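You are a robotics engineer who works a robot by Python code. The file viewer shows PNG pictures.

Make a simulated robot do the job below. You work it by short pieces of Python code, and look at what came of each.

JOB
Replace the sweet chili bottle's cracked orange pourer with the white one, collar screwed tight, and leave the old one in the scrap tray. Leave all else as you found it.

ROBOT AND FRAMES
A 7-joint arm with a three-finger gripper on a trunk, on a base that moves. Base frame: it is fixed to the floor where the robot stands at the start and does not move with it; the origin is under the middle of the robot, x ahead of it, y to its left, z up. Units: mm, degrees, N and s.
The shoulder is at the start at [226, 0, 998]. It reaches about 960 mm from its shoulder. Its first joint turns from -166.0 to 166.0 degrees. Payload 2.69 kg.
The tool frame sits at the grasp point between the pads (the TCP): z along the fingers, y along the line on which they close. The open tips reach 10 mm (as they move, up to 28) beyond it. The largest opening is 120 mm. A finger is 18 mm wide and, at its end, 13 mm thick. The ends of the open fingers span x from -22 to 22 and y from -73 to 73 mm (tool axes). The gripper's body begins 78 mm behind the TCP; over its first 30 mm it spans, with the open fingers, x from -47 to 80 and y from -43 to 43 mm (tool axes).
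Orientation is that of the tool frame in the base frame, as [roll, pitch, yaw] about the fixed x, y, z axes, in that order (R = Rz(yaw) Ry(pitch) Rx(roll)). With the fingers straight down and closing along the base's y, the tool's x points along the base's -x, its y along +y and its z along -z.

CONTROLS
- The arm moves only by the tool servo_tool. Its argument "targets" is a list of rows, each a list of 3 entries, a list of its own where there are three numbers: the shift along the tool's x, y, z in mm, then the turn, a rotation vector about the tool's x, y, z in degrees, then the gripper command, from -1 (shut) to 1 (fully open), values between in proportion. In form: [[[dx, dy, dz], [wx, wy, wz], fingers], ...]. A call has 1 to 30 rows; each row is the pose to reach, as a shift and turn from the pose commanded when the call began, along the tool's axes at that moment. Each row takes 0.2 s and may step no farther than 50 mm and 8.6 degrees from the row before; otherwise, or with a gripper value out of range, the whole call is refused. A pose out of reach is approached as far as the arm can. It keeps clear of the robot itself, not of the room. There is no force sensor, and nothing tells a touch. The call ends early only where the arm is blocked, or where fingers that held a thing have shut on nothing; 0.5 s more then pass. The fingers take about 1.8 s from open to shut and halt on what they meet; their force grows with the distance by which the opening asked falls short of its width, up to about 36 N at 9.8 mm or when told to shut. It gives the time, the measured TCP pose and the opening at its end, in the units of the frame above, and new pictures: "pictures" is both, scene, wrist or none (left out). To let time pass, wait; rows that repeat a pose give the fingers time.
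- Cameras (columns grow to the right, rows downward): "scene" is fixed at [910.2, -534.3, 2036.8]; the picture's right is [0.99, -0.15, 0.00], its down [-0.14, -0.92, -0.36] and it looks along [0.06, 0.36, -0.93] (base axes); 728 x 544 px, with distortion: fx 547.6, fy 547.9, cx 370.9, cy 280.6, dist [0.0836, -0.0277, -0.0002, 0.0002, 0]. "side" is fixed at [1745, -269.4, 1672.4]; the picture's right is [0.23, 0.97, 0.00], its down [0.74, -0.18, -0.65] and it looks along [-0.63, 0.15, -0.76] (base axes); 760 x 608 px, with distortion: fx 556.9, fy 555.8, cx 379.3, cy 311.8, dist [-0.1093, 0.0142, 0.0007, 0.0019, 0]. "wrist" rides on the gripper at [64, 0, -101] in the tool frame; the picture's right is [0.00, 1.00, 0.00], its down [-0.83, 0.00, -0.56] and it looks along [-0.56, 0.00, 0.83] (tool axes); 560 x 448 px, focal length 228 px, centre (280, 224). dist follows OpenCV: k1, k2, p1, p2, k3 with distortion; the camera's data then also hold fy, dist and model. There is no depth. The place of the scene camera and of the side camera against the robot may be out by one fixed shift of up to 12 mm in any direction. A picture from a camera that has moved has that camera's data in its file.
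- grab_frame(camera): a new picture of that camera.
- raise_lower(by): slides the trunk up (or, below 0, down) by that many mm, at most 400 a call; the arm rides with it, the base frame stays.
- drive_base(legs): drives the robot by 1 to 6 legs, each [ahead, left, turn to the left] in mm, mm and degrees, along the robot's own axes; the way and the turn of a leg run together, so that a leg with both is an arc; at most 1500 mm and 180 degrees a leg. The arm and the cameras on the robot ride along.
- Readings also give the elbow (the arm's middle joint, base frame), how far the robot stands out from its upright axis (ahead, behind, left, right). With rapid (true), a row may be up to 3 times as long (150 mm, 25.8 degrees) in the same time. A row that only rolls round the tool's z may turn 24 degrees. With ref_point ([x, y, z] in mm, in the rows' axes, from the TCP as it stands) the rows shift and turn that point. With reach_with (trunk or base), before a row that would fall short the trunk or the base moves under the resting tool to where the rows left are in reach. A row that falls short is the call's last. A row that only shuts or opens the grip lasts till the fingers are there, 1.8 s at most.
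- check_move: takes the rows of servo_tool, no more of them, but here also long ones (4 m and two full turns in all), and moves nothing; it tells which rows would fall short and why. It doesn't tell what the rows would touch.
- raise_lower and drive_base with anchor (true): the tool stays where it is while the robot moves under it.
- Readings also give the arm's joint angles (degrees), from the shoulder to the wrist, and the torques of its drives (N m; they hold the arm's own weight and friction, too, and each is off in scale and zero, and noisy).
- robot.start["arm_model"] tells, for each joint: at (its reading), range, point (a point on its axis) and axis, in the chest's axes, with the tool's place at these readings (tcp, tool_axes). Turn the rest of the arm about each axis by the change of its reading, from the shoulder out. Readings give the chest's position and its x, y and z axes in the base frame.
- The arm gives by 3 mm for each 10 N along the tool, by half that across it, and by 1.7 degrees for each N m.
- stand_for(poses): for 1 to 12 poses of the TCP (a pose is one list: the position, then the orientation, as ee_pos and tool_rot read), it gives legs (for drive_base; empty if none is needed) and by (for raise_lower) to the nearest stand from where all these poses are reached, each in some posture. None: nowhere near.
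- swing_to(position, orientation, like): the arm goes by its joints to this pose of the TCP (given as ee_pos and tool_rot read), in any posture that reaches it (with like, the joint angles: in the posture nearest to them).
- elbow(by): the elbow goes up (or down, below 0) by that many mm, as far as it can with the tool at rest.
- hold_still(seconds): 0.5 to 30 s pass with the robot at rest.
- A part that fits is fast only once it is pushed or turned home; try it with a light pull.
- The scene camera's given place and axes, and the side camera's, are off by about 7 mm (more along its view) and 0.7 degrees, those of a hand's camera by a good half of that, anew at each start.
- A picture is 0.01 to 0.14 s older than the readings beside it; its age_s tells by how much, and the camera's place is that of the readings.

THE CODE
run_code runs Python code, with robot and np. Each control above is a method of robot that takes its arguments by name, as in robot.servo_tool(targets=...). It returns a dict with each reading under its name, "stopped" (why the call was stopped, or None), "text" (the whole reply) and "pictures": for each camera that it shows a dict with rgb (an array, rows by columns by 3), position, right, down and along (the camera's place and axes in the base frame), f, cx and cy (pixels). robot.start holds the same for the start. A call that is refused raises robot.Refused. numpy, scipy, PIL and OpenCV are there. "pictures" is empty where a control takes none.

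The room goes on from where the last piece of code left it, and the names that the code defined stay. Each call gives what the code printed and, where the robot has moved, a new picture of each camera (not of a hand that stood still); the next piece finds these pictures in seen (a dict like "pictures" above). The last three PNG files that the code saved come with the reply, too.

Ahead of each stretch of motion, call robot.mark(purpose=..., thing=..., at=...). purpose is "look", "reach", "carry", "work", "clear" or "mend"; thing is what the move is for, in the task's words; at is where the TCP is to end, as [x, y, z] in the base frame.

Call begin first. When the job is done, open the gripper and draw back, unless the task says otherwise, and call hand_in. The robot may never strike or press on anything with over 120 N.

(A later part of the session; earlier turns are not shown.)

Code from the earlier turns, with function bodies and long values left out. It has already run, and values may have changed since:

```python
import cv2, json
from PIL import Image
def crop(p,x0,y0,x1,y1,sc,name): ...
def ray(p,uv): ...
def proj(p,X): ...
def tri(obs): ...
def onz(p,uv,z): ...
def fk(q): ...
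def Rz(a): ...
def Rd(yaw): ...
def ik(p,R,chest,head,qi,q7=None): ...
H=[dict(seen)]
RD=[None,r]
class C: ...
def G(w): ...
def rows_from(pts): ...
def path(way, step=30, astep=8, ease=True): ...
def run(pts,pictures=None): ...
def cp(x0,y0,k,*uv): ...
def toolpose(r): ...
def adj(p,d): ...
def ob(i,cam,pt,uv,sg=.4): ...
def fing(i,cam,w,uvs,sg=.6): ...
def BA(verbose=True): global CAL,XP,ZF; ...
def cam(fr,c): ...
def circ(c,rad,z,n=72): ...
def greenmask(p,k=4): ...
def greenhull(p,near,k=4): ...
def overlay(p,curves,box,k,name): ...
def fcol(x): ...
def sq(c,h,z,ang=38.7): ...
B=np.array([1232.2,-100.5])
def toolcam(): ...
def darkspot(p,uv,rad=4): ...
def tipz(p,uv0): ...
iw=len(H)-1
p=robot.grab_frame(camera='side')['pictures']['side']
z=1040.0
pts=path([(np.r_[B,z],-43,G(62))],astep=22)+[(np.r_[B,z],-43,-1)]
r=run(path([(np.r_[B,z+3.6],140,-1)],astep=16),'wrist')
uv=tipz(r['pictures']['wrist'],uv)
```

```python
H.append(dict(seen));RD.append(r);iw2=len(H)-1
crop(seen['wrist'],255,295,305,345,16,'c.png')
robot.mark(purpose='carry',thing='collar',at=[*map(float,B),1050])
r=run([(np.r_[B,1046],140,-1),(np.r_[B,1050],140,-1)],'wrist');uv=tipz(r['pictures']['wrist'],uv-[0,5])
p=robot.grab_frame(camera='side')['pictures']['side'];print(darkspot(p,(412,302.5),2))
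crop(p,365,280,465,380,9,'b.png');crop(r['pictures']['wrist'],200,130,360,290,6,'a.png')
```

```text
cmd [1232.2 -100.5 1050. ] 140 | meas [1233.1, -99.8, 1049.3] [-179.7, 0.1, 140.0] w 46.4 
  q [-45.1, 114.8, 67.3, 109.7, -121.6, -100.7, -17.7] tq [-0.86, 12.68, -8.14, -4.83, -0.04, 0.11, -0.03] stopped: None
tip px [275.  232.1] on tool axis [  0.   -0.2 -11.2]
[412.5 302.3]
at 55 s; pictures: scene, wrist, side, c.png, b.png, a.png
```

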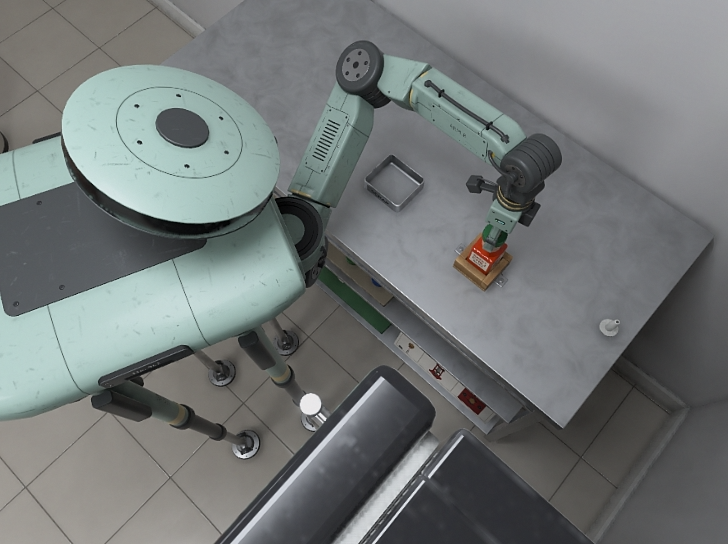

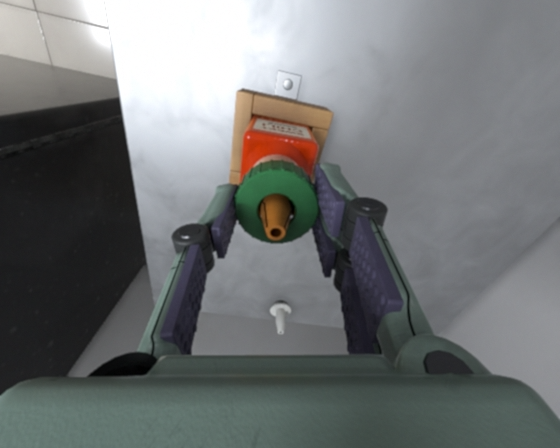

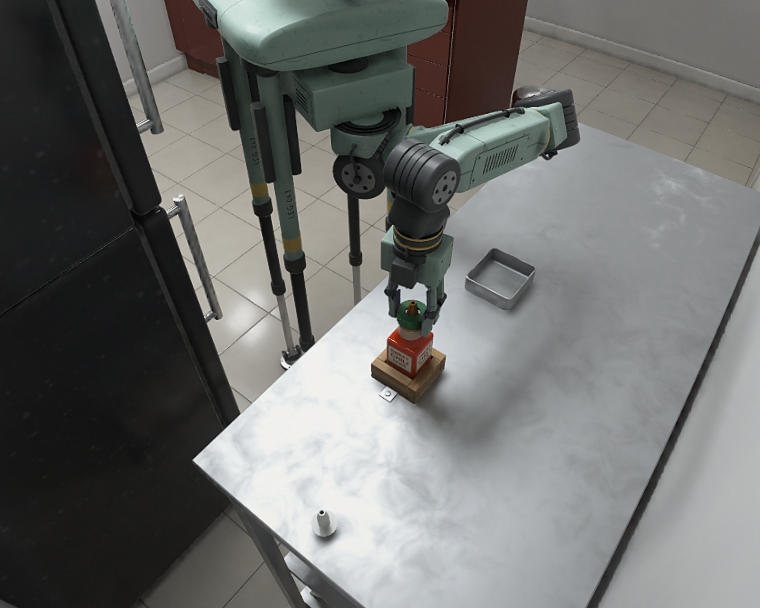

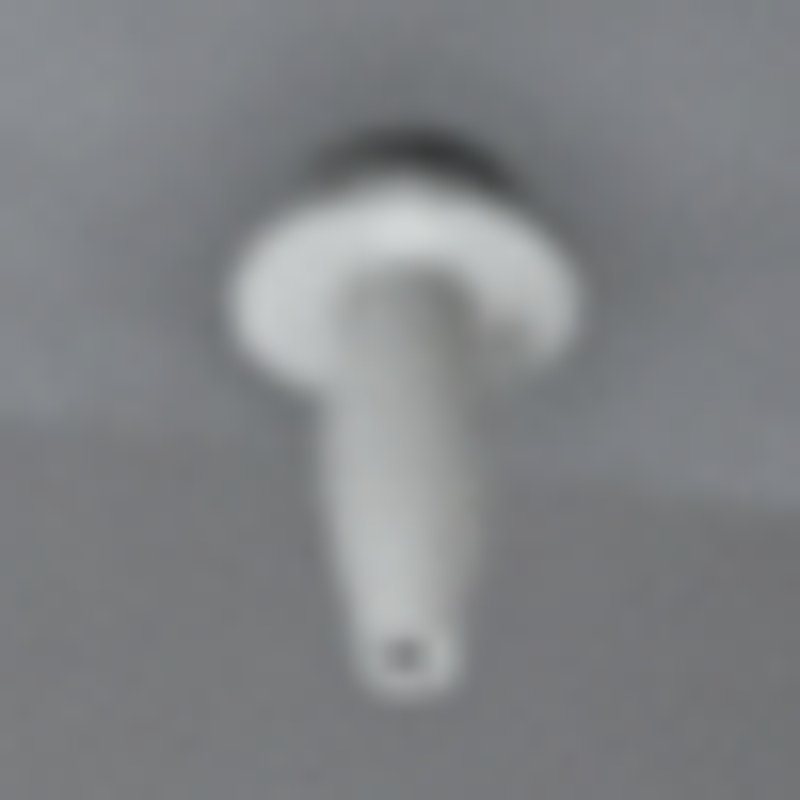

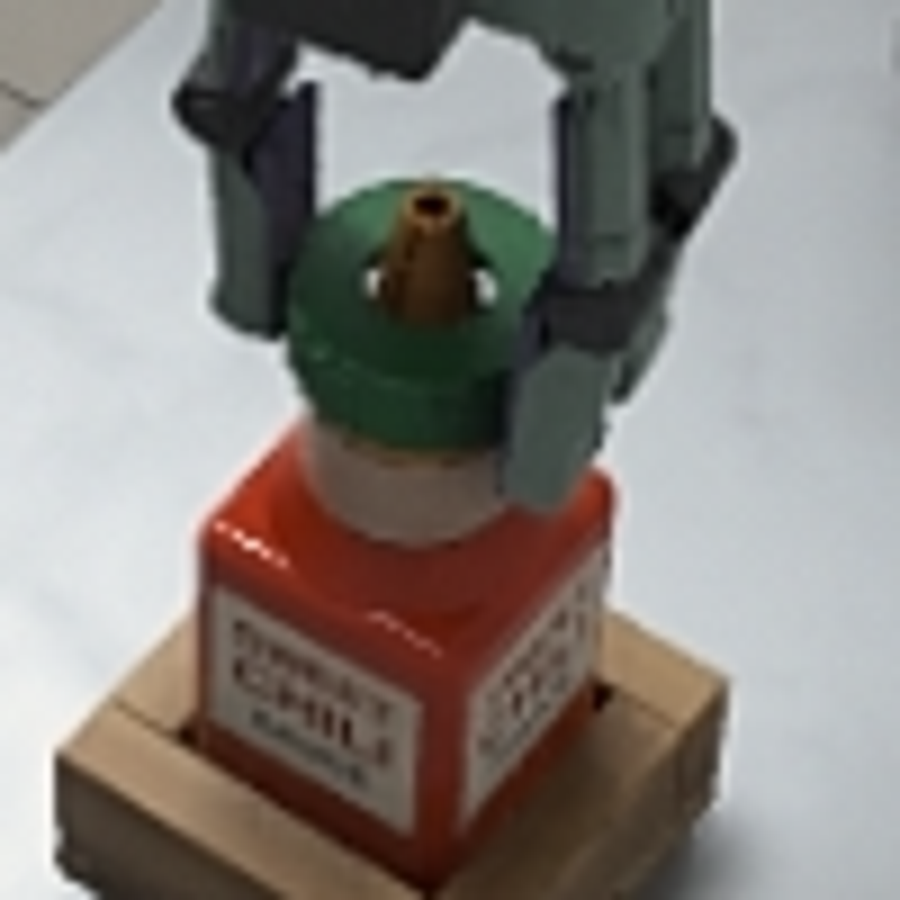

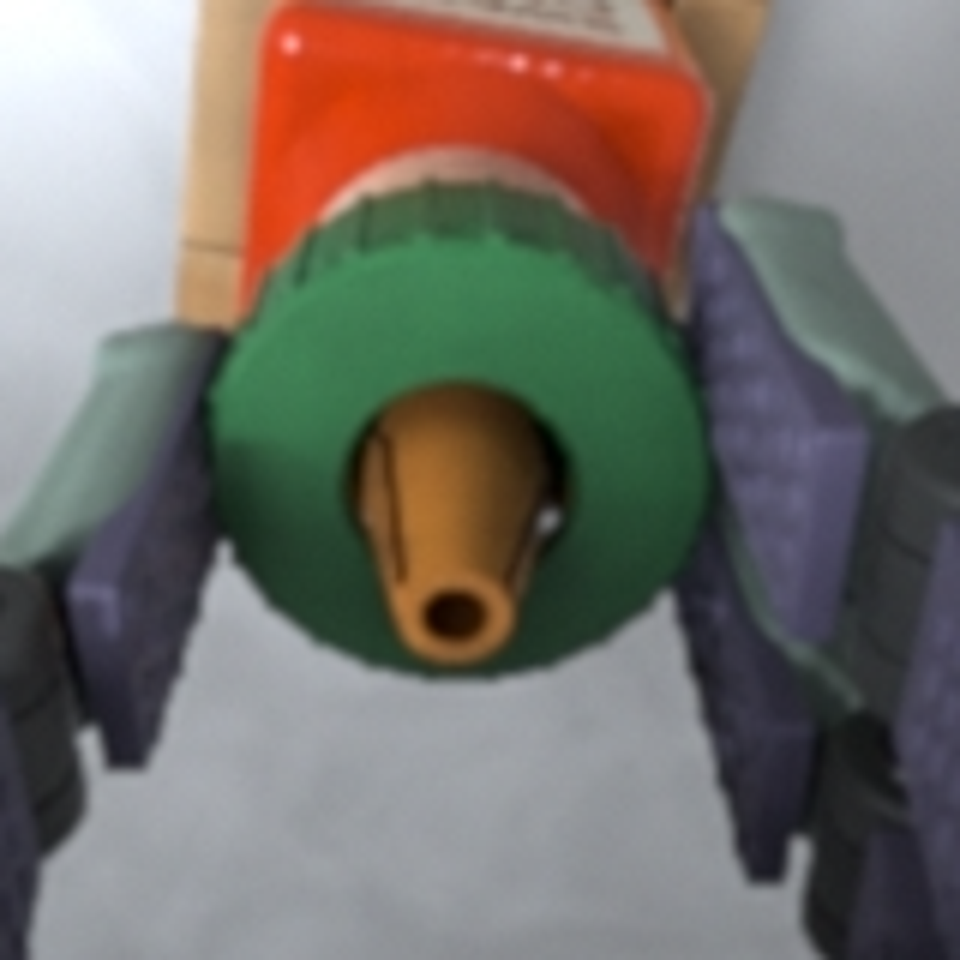

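```python
H.append(dict(seen));RD.append(r)
ob(iw,'wrist','white',cp(300,290,16,(455,703))[0],.6);ob(iw2,'wrist','white',cp(255,295,16,(406,656))[0],.6)
print([(i,RD[i]['tool_rot'][2]) for i in range(1,len(RD))])
tiles=[]
for i in (3,5,iw,iw2):
    im=H[i]['wrist']['rgb'][60:120,225:315];tiles.append(cv2.resize(np.ascontiguousarray(im),None,fx=8,fy=8,interpolation=cv2.INTER_CUBIC))
Image.fromarray(np.vstack([np.hstack(tiles[:2]),np.hstack(tiles[2:])])).save('a.png')
BA()
def ortho(p,c,half,z,res=1.5):
    xs=np.arange(-half,half,res);X,Y=np.meshgrid(c[0]+xs,c[1]-xs)
    uv=proj(p,np.c_[X.ravel(),Y.ravel(),np.full(X.size,z)]).astype(np.float32).reshape(*X.shape,2)
    return cv2.remap(p['rgb'],uv[...,0],uv[...,1],cv2.INTER_CUBIC)
def hp(im):
    g=im.astype(np.float32).mean(2);g=cv2.GaussianBlur(g,(0,0),1.3)-cv2.GaussianBlur(g,(0,0),7);return g[6:-6,6:-6]
cc=[1385,20];out=[]
for a,b in [((3,'wrist'),(iw2,'wrist')),((3,'wrist'),(0,'scene')),((iw2,'wrist'),(0,'scene')),((3,'wrist'),(0,'side')),((0,'scene'),(0,'side'))]:
    for cc in ([1420,50],[1400,-40],[1330,60]):
        zs=np.arange(868,890,1.)
        sc_=[np.corrcoef(hp(ortho(cam(H[a[0]],a[1]),cc,50,z)).ravel(),hp(ortho(cam(H[b[0]],b[1]),cc,50,z)).ravel())[0,1] for z in zs]
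        print(a,b,cc,zs[np.argmax(sc_)],round(max(sc_),2))
```

```text
[(1, -48.7), (2, -43.0), (3, -43.0), (4, 116.8), (5, -77.1), (6, 120.9), (7, -78.9), (8, 125.2), (9, -76.8), (10, 140.0), (11, 140.0)]
 res 1 wrist ('f', 4, 60.0, 120) [-1.3  0.6]
 res 1 wrist ('f', -4, 60.0, 120) [-1.1 -0.1]
 res 1 wrist ('f', -22, 60.0, 120) [-0.9  1.4]
 res 2 wrist ('f', 9, -35.0, 70) [ 0.1 -1.2]
 res 2 wrist ('f', 22, 35.0, 70) [ 1.4 -2.2]
 res 1 wrist tip [-0.4  0.9]
{'wrist': array([ 4. , -2.2,  0.5, -0.1, -0.1,  0.1]), 'scene': array([ 3.6, 13.2, 17.1,  0.3,  0.1, -0.2]), 'side': array([-6. , -0.1, -1.8, -0.5,  0.1, -0.3])} {70: np.float64(22.594396793197582), 120: np.float64(9.745571429547725)} cost 44.53498156597842
bolt [1268.5 -144.4  883. ] +- [0.6 0.6 2. ]
c1 [1315.7 -468.8  877.7] +- [1.6 2.  3. ]
c2 [499.4 540.5 874.3] +- [7.8 7.8 6.9]
t0 [1004.7  140.2  911.6] +- [2.6 2.8 3.8]
t1 [1077.9  197.2  912.5] +- [2.4 3.1 3.8]
t2 [1141.6  116.3  915.2] +- [1.5 2.4 2.8]
t3 [1068.1   59.4  912.5] +- [1.9 2.1 2.9]
tip [1232.7 -101.5 1059.8] +- [0.3 0.3 1. ]
white [1462.2 -285.4  934. ] +- [1.2 1.  1.5]
(3, 'wrist') (10, 'wrist') [1420, 50] 886.0 0.16
(3, 'wrist') (10, 'wrist') [1400, -40] 888.0 0.07
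(3, 'wrist') (10, 'wrist') [1330, 60] 883.0 0.84
(3, 'wrist') (0, 'scene') [1420, 50] 876.0 0.13
(3, 'wrist') (0, 'scene') [1400, -40] 868.0 -0.01
(3, 'wrist') (0, 'scene') [1330, 60] 883.0 0.71
(10, 'wrist') (0, 'scene') [1420, 50] 879.0 0.94
(10, 'wrist') (0, 'scene') [1400, -40] 889.0 -0.04
(10, 'wrist') (0, 'scene') [1330, 60] 886.0 0.69
(3, 'wrist') (0, 'side') [1420, 50] 884.0 0.1
(3, 'wrist') (0, 'side') [1400, -40] 873.0 0.15
(3, 'wrist') (0, 'side') [1330, 60] 878.0 0.7
(0, 'scene') (0, 'side') [1420, 50] 880.0 0.6
(0, 'scene') (0, 'side') [1400, -40] 868.0 -0.14
(0, 'scene') (0, 'side') [1330, 60] 879.0 0.8
at 55 s; pictures: a.png
```

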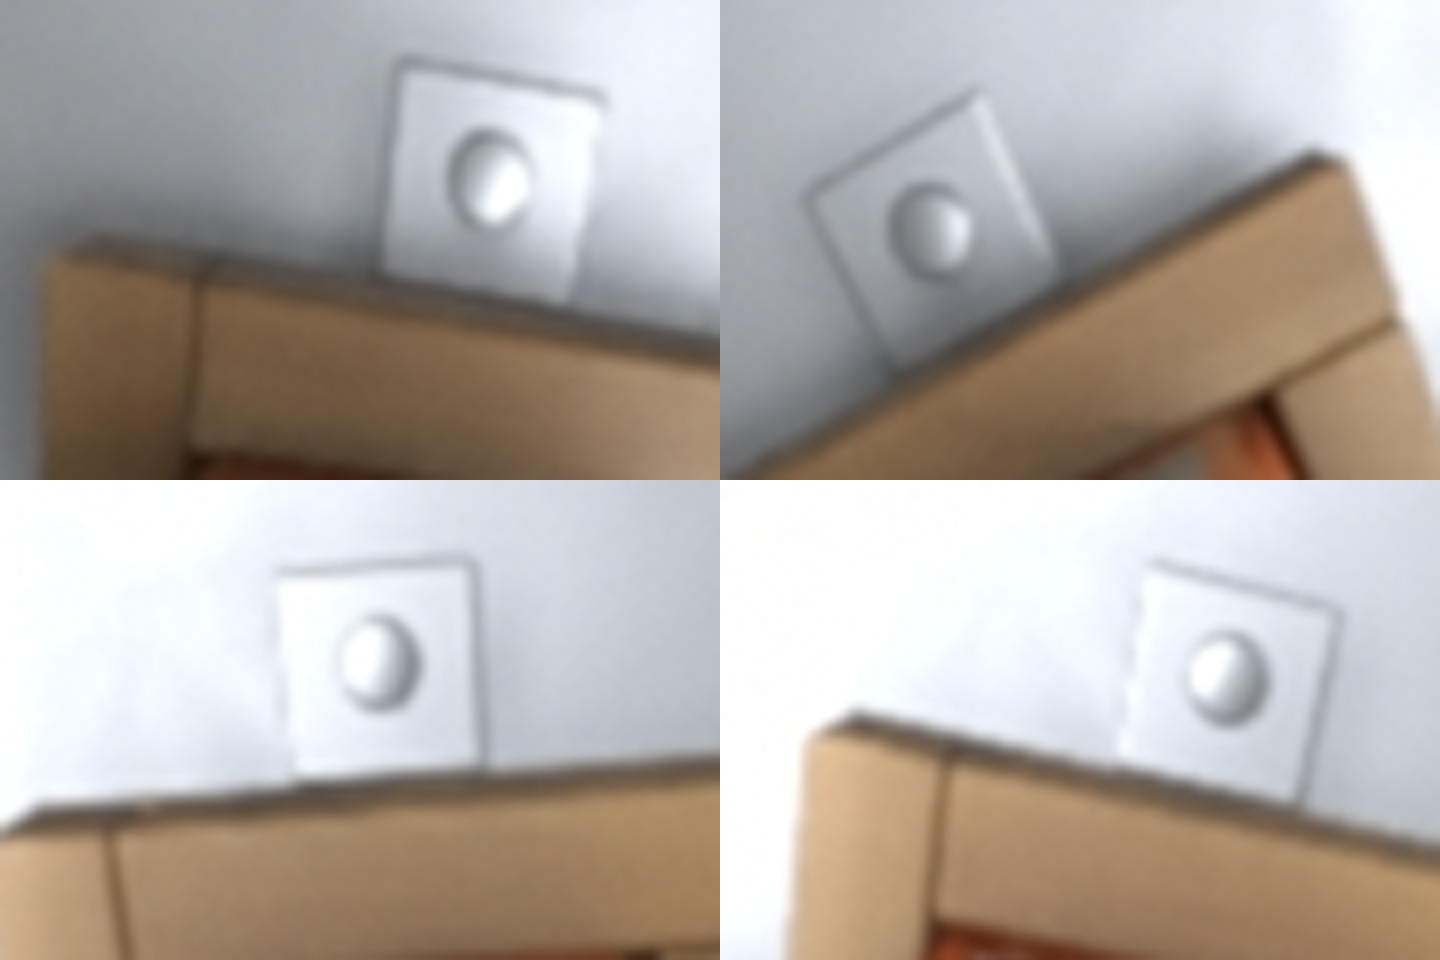

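```python
ob(3,'wrist','bolt',cp(225,60,8,(490,181))[0],.6);ob(5,'wrist','bolt',cp(225,60,8,(930-720,232))[0],.6)
ob(iw,'wrist','bolt2',cp(225,60,8,(381,663-480))[0],.6);ob(iw2,'wrist','bolt2',cp(225,60,8,(1228-720,678-480))[0],.6);ob(0,'scene','bolt2',cp(440,210,10,(210,385))[0],.6)
def arc(a,b,ztop,yaw0,yaw1,g0,g1,za=None,zb=None,n=14):
    # up from a to za, a rounded arch, down from zb to b
    a=np.array(a,float);b=np.array(b,float);za=a[2] if za is None else za;zb=b[2] if zb is None else zb
    P0,P1,P2,P3=np.r_[a[:2],za],np.r_[a[:2],ztop],np.r_[b[:2],ztop],np.r_[b[:2],zb]
    way=[]
    for t in np.linspace(0,1,n):
        way.append(((1-t)**3*P0+3*t*(1-t)**2*P1+3*t*t*(1-t)*P2+t**3*P3,yaw0+(yaw1-yaw0)*t,g0+(g1-g0)*t))
    return way+[(b,yaw1,g1)]
S=np.array([1332.,-5])
robot.mark(purpose='carry',thing='collar',at=[*map(float,S),907])
pts=path([(np.r_[B,1092],140,-1)],step=12,ease=False)
p0=C.p.copy();C.p=np.r_[B,1092]
pts+=path(arc(C.p,np.r_[S,916],1122,140,140,-1,-1,zb=990),step=30);C.p=p0
pts+=[(np.r_[S,912],140,-1),(np.r_[S,909],140,-1),(np.r_[S,907],140,-1)]
print(len(pts),robot.check_move(targets=rows_from(pts))['text'])
for q in pts[:10]:print(np.linalg.norm(q[0][:2]-B).round(),q[0][2].round())
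r=run(pts)
```

```text
19 every row is in reach
0.0 1060.0
0.0 1071.0
0.0 1082.0
0.0 1092.0
8.0 1103.0
35.0 1108.0
62.0 1104.0
87.0 1093.0
109.0 1075.0
124.0 1052.0
cmd [1332.   -5.  907.] 140 | meas [1332.1, -5.1, 908.1] [180.0, 0.1, 140.0] w 46.4 
  q [-44.7, 100.8, 83.2, 99.8, -101.8, -94.5, -1.2] tq [-1.28, 14.38, -7.16, -0.63, -0.25, -0.15, -0.1] stopped: None
at 59 s; pictures: scene, wrist, side
```

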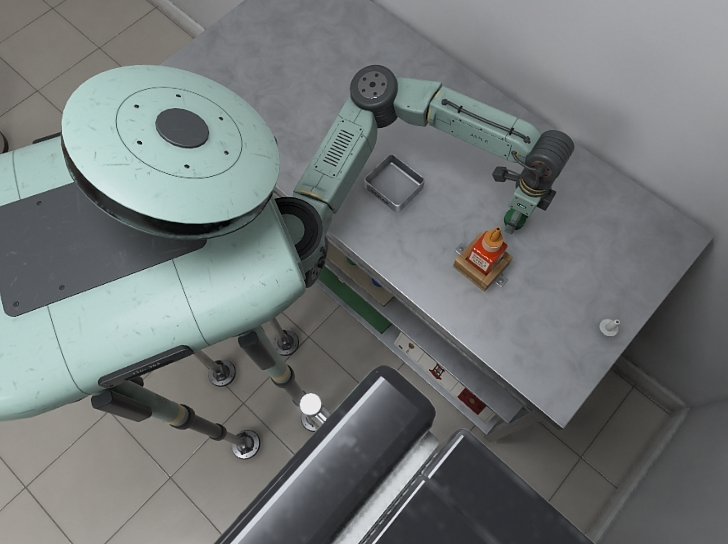

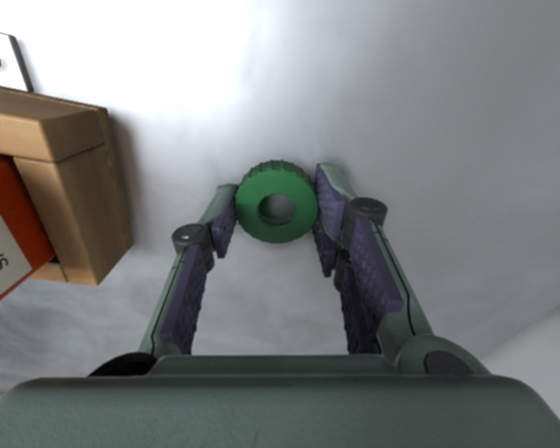

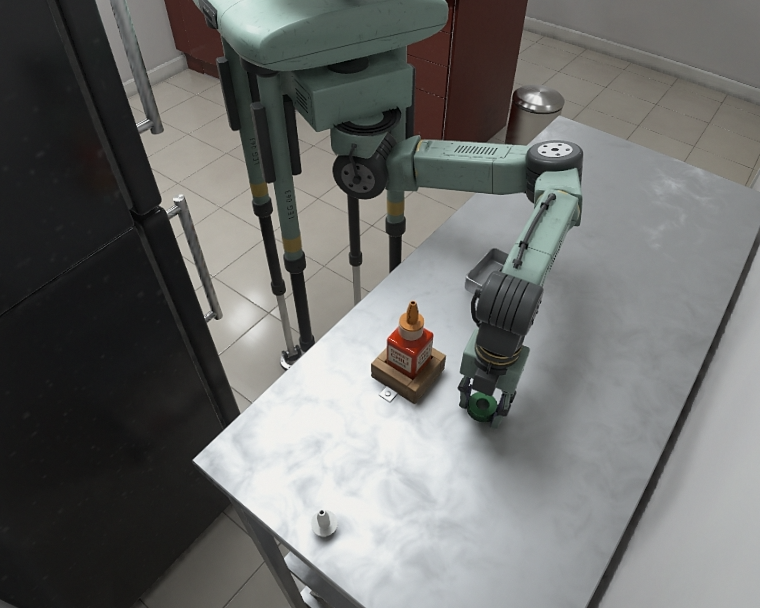

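```python
H.append(dict(seen));RD.append(r);i_open=len(H)-1
crop(seen['side'],380,290,445,365,14,'b.png');crop(seen['scene'],465,215,520,270,16,'c.png')
def seq(*segs):
    # chain of path() pieces
    sv=(C.p.copy(),C.yaw,C.g);out=[]
    for way,kw in segs:
        q=path(way,**kw);out+=q;C.p,C.yaw,C.g=np.array(q[-1][0]),q[-1][1],q[-1][2]
    C.p,C.yaw,C.g=sv;return out
robot.mark(purpose='clear',thing='collar',at=[*map(float,S),909])
r=run([(np.r_[S,908.5],140,-1),(np.r_[S,908.5],140,G(62))])
B2=np.array([1232.6,-100.4])
robot.mark(purpose='reach',thing='cracked orange pourer',at=[*map(float,B2),1050])
pts=path(arc(C.p,np.r_[B2,1085],1130,140,140,G(62),G(42),za=1000,zb=1096),step=32)
print(len(pts),robot.check_move(targets=rows_from(pts))['text'])
print([(np.linalg.norm(q[0][:2]-B2).round(),q[0][2].round()) for q in pts[-7:]])
```

```text
cmd [1332.    -5.   908.5] 140 | meas [1331.9, -5.4, 908.1] [-179.9, 0.0, 139.8] w 62.0 
  q [-44.5, 100.8, 83.2, 99.7, -101.9, -94.8, -1.2] tq [-0.6, 16.64, -9.31, -1.84, 0.0, 0.24, -0.12] stopped: None
12 every row is in reach
[(np.float64(118.0), np.float64(1072.0)), (np.float64(97.0), np.float64(1094.0)), (np.float64(71.0), np.float64(1108.0)), (np.float64(41.0), np.float64(1115.0)), (np.float64(12.0), np.float64(1110.0)), (np.float64(0.0), np.float64(1094.0)), (np.float64(0.0), np.float64(1085.0))]
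at 60 s; pictures: scene, wrist, side, b.png, c.png
```

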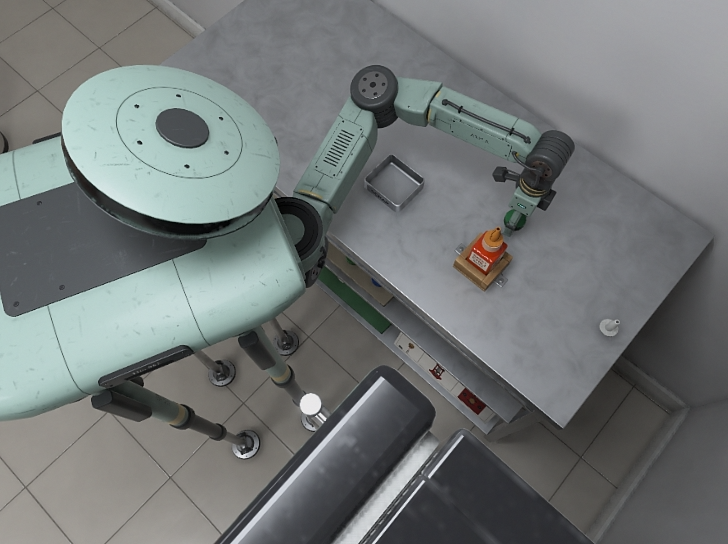

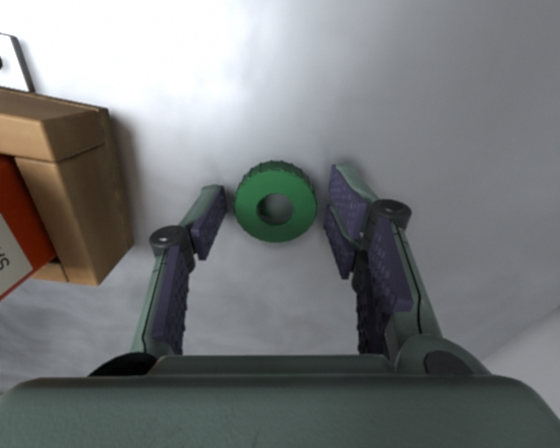

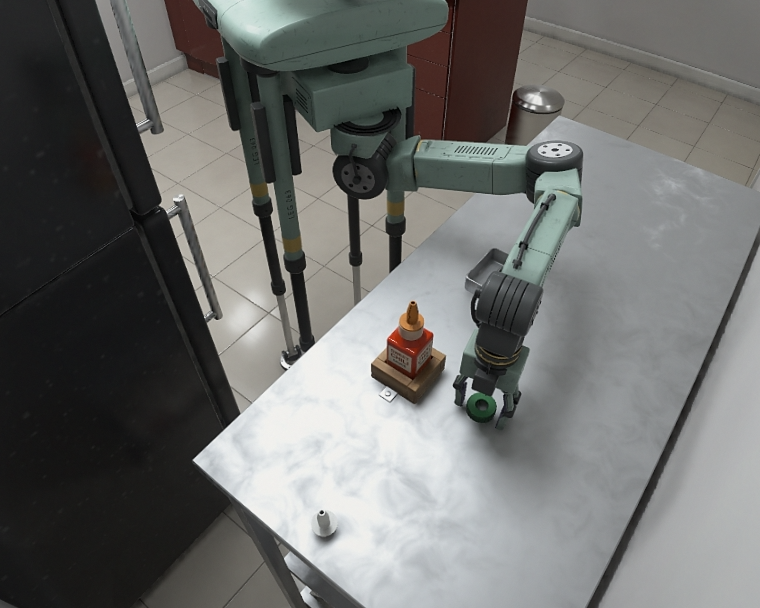

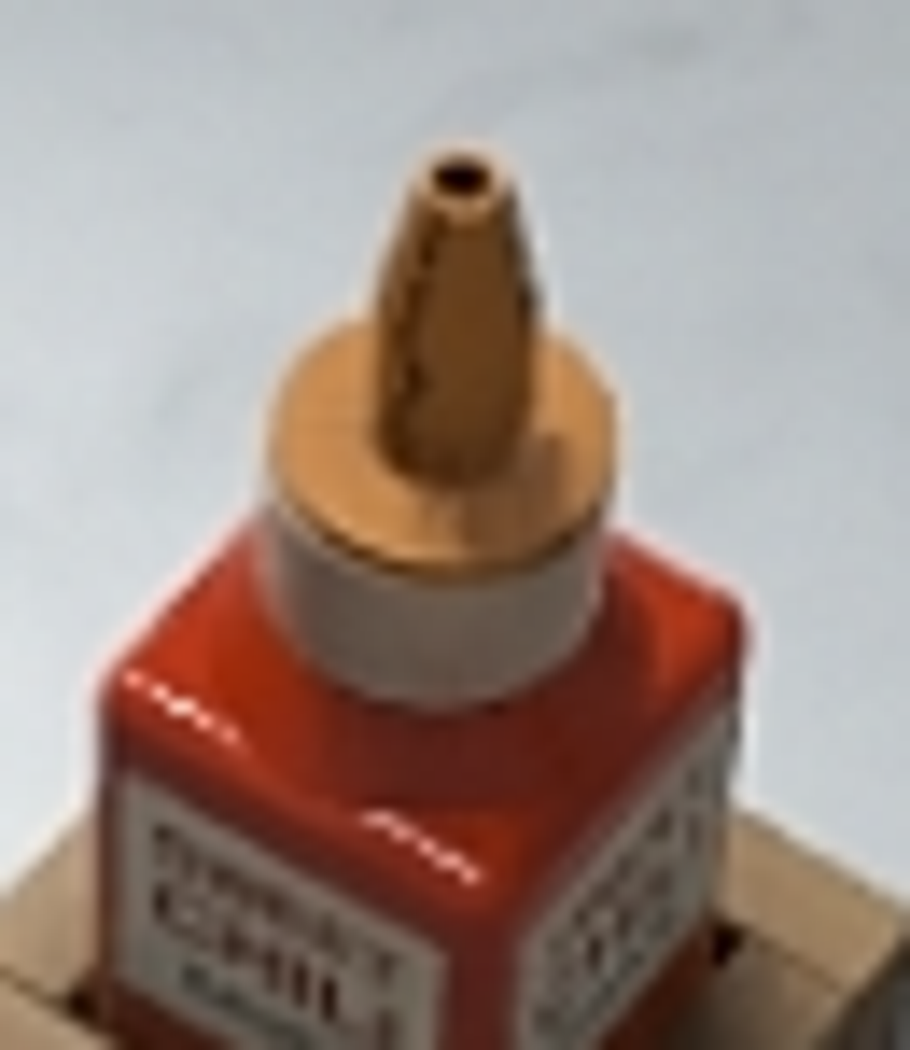

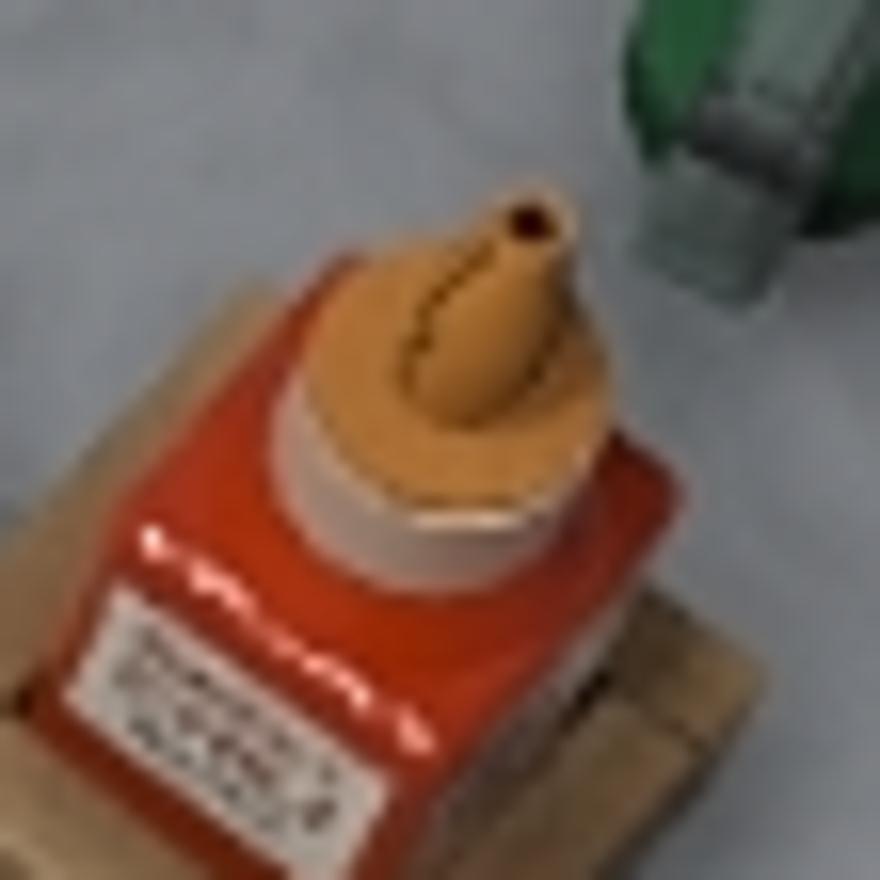

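```python
H.append(dict(seen));RD.append(r);i_col=len(H)-1
pts=path(arc(C.p,np.r_[B2,1090],1130,140,140,G(62),G(42),za=1000,zb=1096),step=32,ease=False)
pts+=[(np.r_[B2,z],140,G(42)) for z in (1074,1061,1053,1050)]
r=run(pts,'wrist');w_or=r['pictures']['wrist'];uv=tipz(w_or,(275,232))
crop(w_or,200,130,360,290,6,'a.png')
assert np.linalg.norm(uv-[275,232])<5
r=run([(np.r_[B2,1050],140,-1)],'wrist');uv=tipz(r['pictures']['wrist'],uv)
crop(r['pictures']['wrist'],200,130,360,290,6,'b.png')
```

```text
cmd [1232.6 -100.4 1050. ] 140 | meas [1232.4, -99.6, 1049.3] [-179.7, 0.1, 140.0] w 41.6 
  q [-44.8, 114.5, 67.1, 109.5, -121.5, -101.1, -17.9] tq [-0.81, 12.07, -7.57, -4.07, 0.13, 0.31, -0.09] stopped: None
tip px [275.2 230.7] on tool axis [  0.   -0.  -10.2]
cmd [1232.6 -100.4 1050. ] 140 | meas [1233.2, -100.5, 1050.2] [-179.7, 0.3, 139.8] w 16.2 
  q [-44.8, 114.4, 67.1, 109.4, -121.5, -101.0, -17.8] tq [-0.97, 12.39, -7.39, -4.29, 0.25, -0.03, -0.07] stopped: None
tip px [276.  230.5] on tool axis [ -0.    0.4 -10. ]
at 64 s; pictures: scene, wrist, side, a.png, b.png
```

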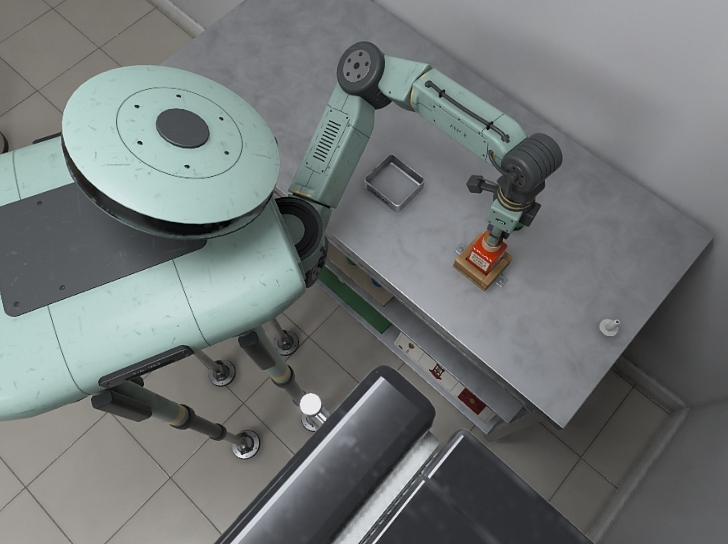

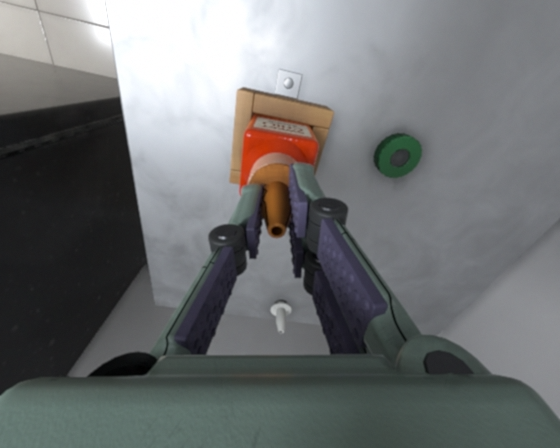

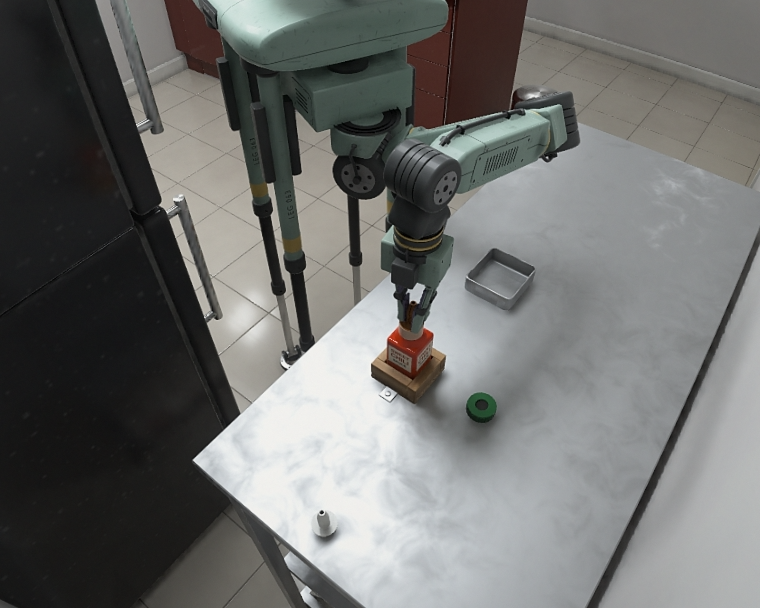

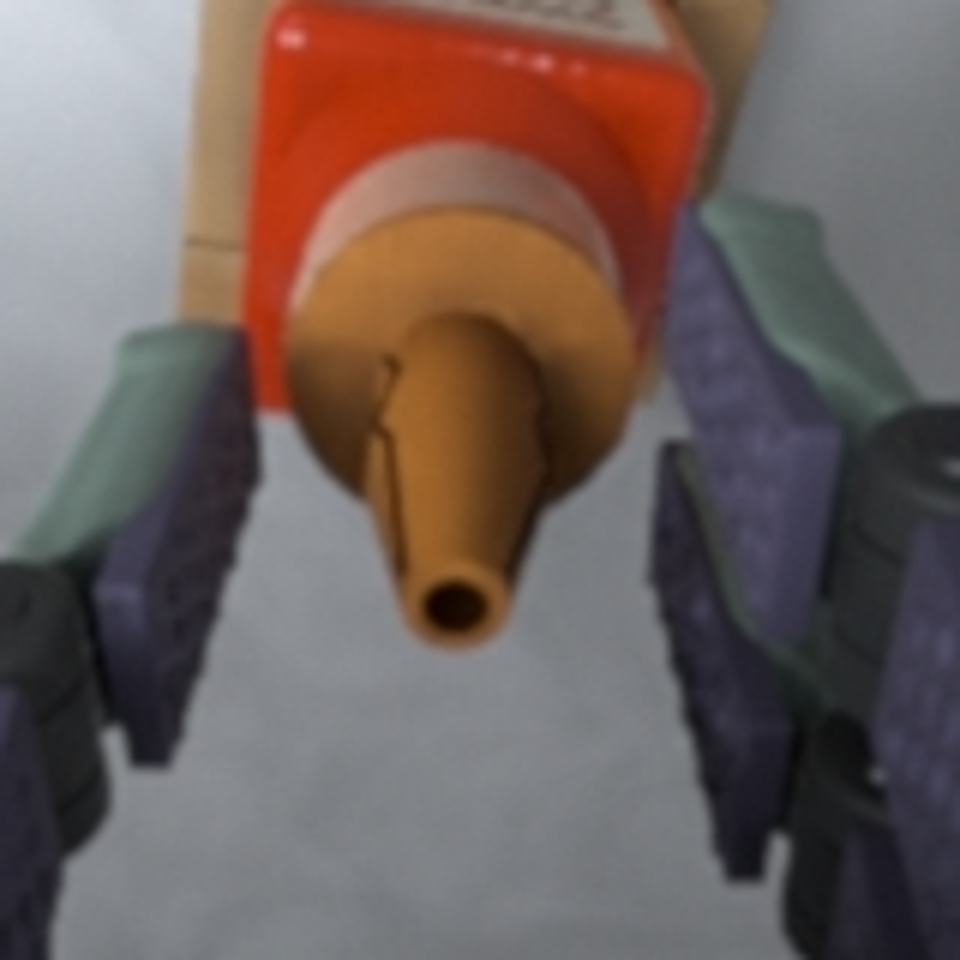

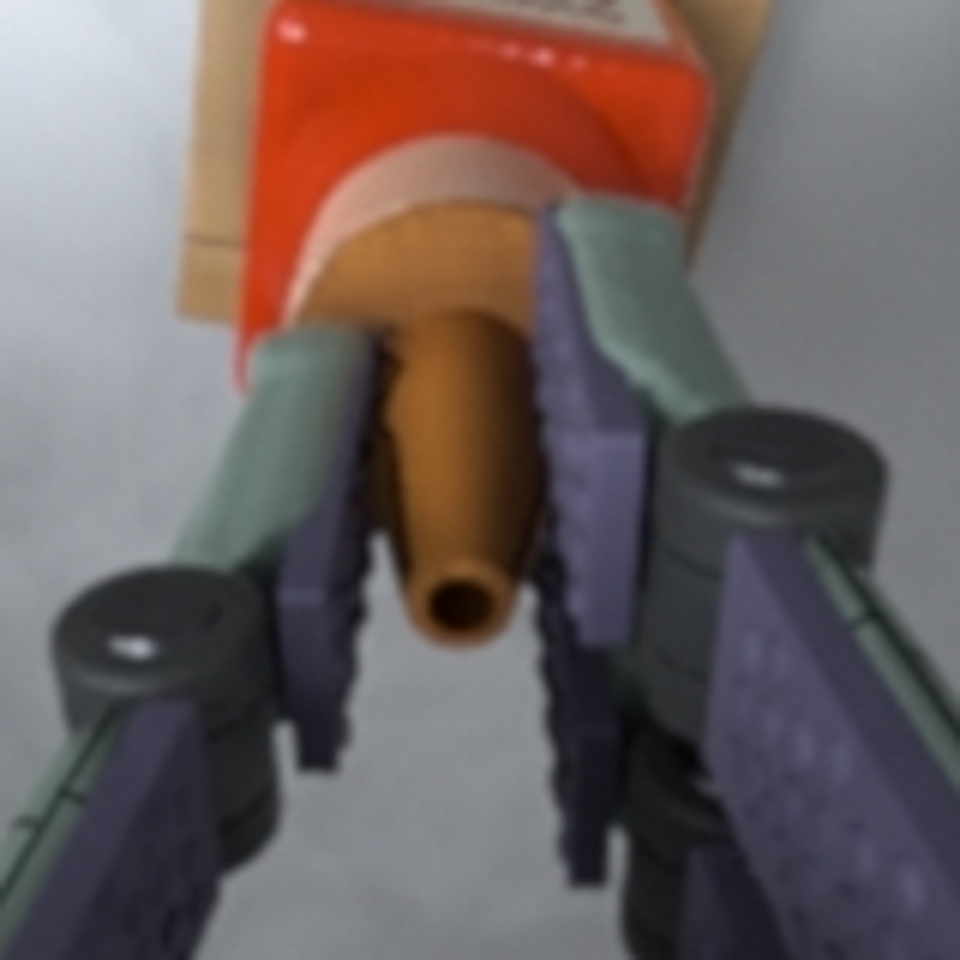

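```python
H.append(dict(seen));RD.append(r);i_or=len(H)-1
T=np.mean([XP['t%d'%k] for k in range(4)],0)[:2];print(T)
robot.mark(purpose='carry',thing='cracked orange pourer',at=[*map(float,T),927])
r=run([(np.r_[B2,z],140,-1) for z in (1053,1058,1065,1073,1080)],'wrist');uv=tipz(r['pictures']['wrist'],uv)
crop(robot.grab_frame(camera='side')['pictures']['side'],375,275,450,365,12,'b.png')
pts=path(arc(C.p,np.r_[T,938],1105,140,140,-1,-1,zb=975),step=35)+[(np.r_[T,z],140,-1) for z in (932,928.5,926.5)]
print(len(pts),robot.check_move(targets=rows_from(pts))['text'])
print([(np.linalg.norm(q[0][:2]-B2).round(),q[0][2].round()) for q in pts])
```

```text
[1073.1  128.3]
cmd [1232.6 -100.4 1080. ] 140 | meas [1232.1, -100.1, 1079.3] [-179.6, 0.2, 140.0] w 16.2 
  q [-44.2, 116.0, 64.6, 106.1, -123.3, -104.1, -17.2] tq [-1.08, 12.79, -7.82, -4.44, -0.03, 0.31, -0.1] stopped: None
tip px [276.  230.5] on tool axis [ 0.   0.4 -9.9]
16 every row is in reach
[(np.float64(13.0), np.float64(1088.0)), (np.float64(45.0), np.float64(1092.0)), (np.float64(78.0), np.float64(1092.0)), (np.float64(110.0), np.float64(1090.0)), (np.float64(142.0), np.float64(1085.0)), (np.float64(174.0), np.float64(1077.0)), (np.float64(204.0), np.float64(1066.0)), (np.float64(233.0), np.float64(1051.0)), (np.float64(257.0), np.float64(1030.0)), (np.float64(274.0), np.float64(1002.0)), (np.float64(279.0), np.float64(970.0)), (np.float64(279.0), np.float64(948.0)), (np.float64(279.0), np.float64(938.0)), (np.float64(279.0), np.float64(932.0)), (np.float64(279.0), np.float64(928.0)), (np.float64(279.0), np.float64(926.0))]
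at 66 s; pictures: scene, wrist, side, b.png
```

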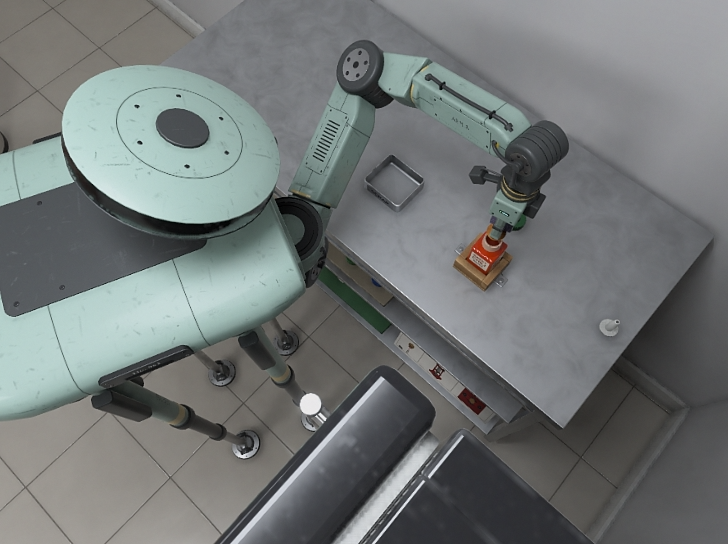

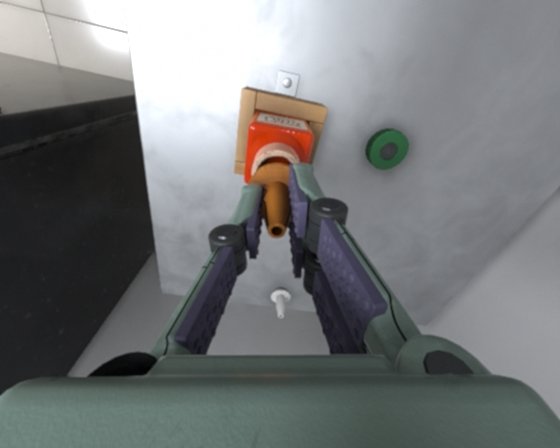

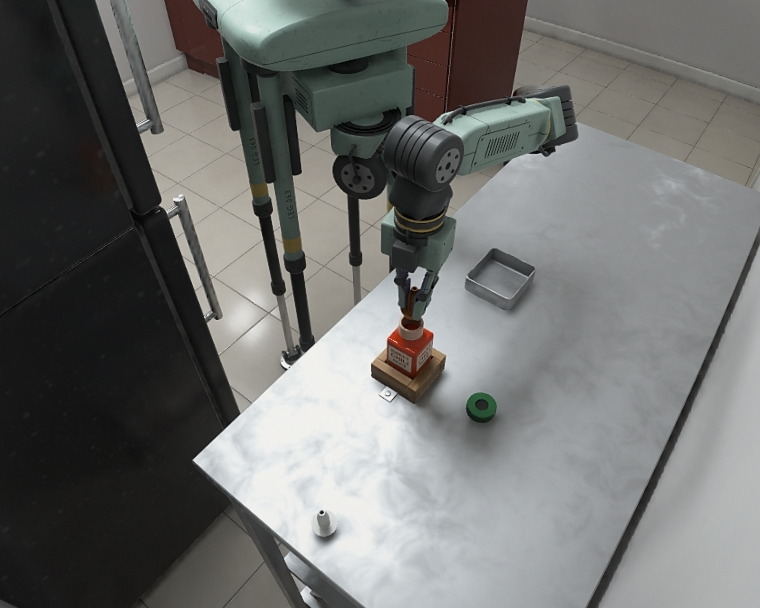

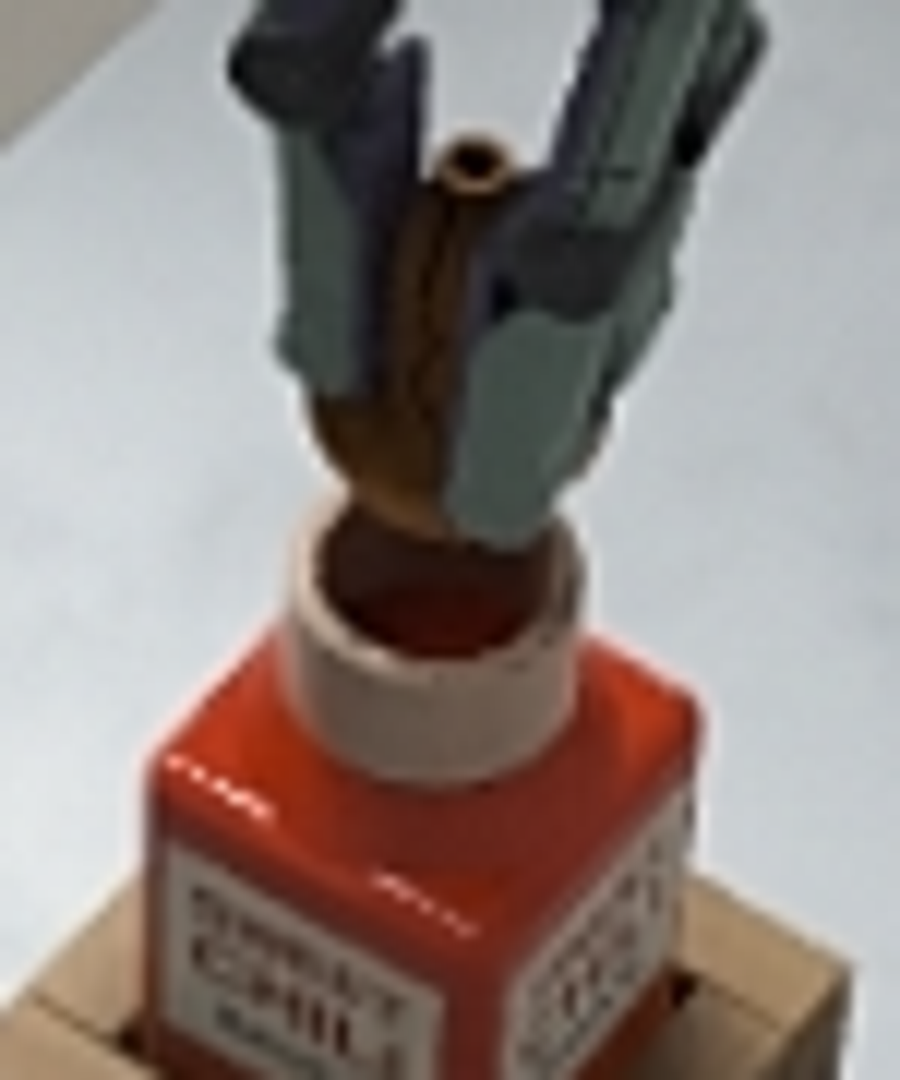

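```python
H.append(dict(seen));RD.append(r);i_or80=len(H)-1
r=run(pts)
```

```text
cmd [1073.1  128.3  926.5] 140 | meas [1072.9, 126.5, 927.9] [179.9, 0.2, 139.9] w 16.2 
  q [-95.2, 99.6, 70.2, 134.2, -110.9, -96.9, 13.0] tq [-0.38, 10.5, -5.32, -2.79, 0.1, 0.34, 0.01] stopped: None
at 69 s; pictures: scene, wrist, side
```

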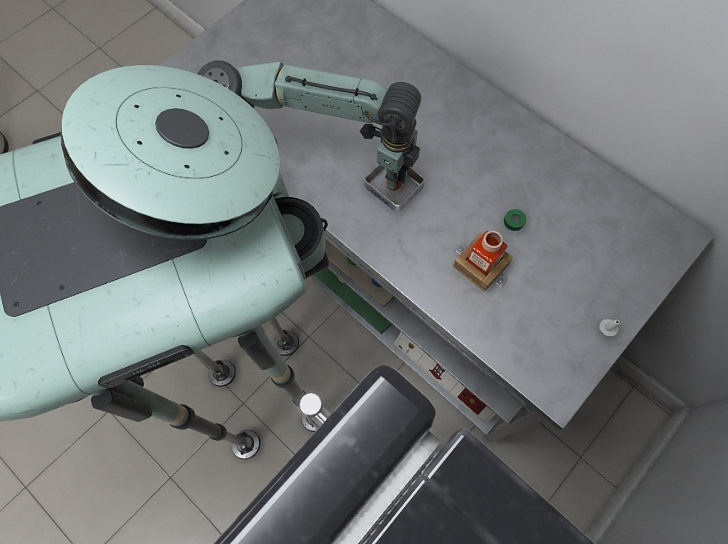

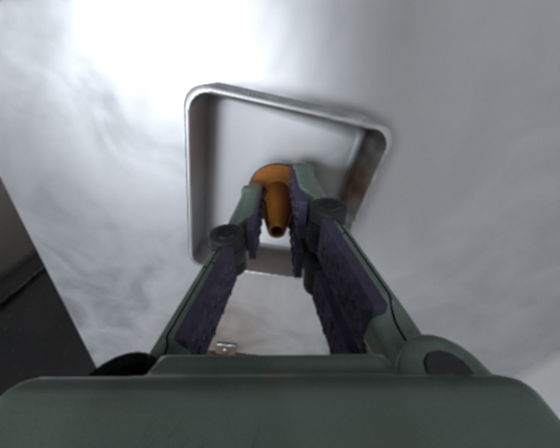

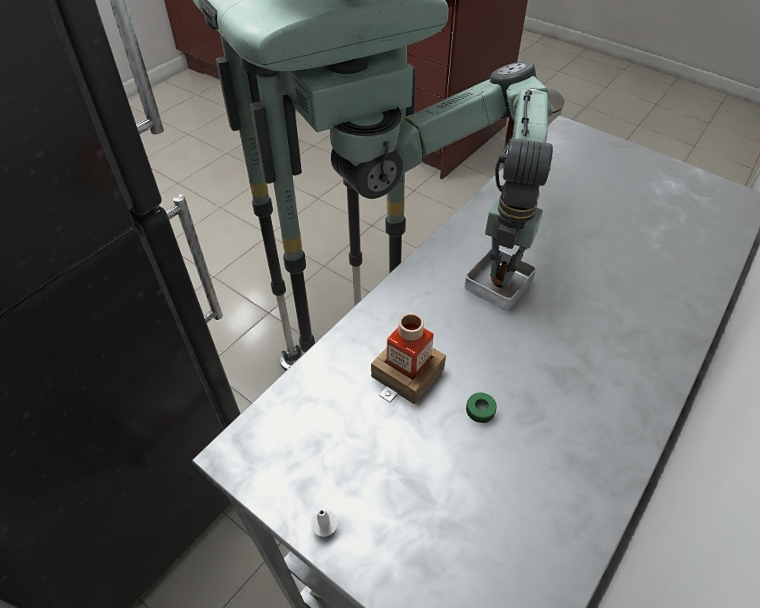

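```python
H.append(dict(seen));RD.append(r);i_neck=len(H)-1
robot.mark(purpose='clear',thing='cracked orange pourer',at=[*map(float,T),928])
r=run([(np.r_[T,928],140,-1),(np.r_[T,928],140,G(42))])
W=XP['white'][:2].copy()
robot.mark(purpose='reach',thing='white pourer',at=[*map(float,W),925])
pts=path(arc(C.p,np.r_[W,972],1135,140,140,G(42),G(42),za=985,zb=990),step=36)
ck=robot.check_move(targets=rows_from(pts))['text'];print(len(pts),ck)
print([(np.linalg.norm(q[0][:2]-B2).round(),q[0][2].round()) for q in pts if np.linalg.norm(q[0][:2]-B2)<130])
assert 'every row' in ck
r=run(pts,'wrist');print(r['elbow'])
p=cam(r['pictures'],'wrist');uv=darkspot(p,proj(p,XP['white'])[0],4);print(uv,onz(p,uv,934))
crop(p,200,130,360,290,6,'a.png')
```

```text
cmd [1073.1  128.3  928. ] 140 | meas [1072.9, 129.3, 927.0] [-180.0, 0.2, 139.9] w 42.0 
  q [-95.2, 99.5, 70.3, 134.3, -110.9, -96.9, 13.0] tq [-0.51, 11.67, -7.32, -3.1, 0.04, 0.24, -0.04] stopped: None
23 every row is in reach
[(np.float64(128.0), np.float64(1086.0)), (np.float64(97.0), np.float64(1092.0)), (np.float64(68.0), np.float64(1095.0)), (np.float64(46.0), np.float64(1097.0)), (np.float64(42.0), np.float64(1097.0)), (np.float64(62.0), np.float64(1097.0)), (np.float64(90.0), np.float64(1095.0)), (np.float64(121.0), np.float64(1091.0))]
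cmd [1462.2 -285.4  972. ] 140.0 | meas [1461.3, -284.9, 972.1] [-179.9, 0.1, 140.0] w 42.0 
  q [7.5, 106.3, 90.8, 49.0, -103.1, -100.0, -2.6] tq [0.05, 22.95, -6.58, -1.75, 0.13, 0.38, -0.02] stopped: None
[1183.0, -68.4, 1135.1]
[276.3 190.1] [1461.5 -283.7  934. ]
at 75 s; pictures: scene, wrist, side, a.png
```

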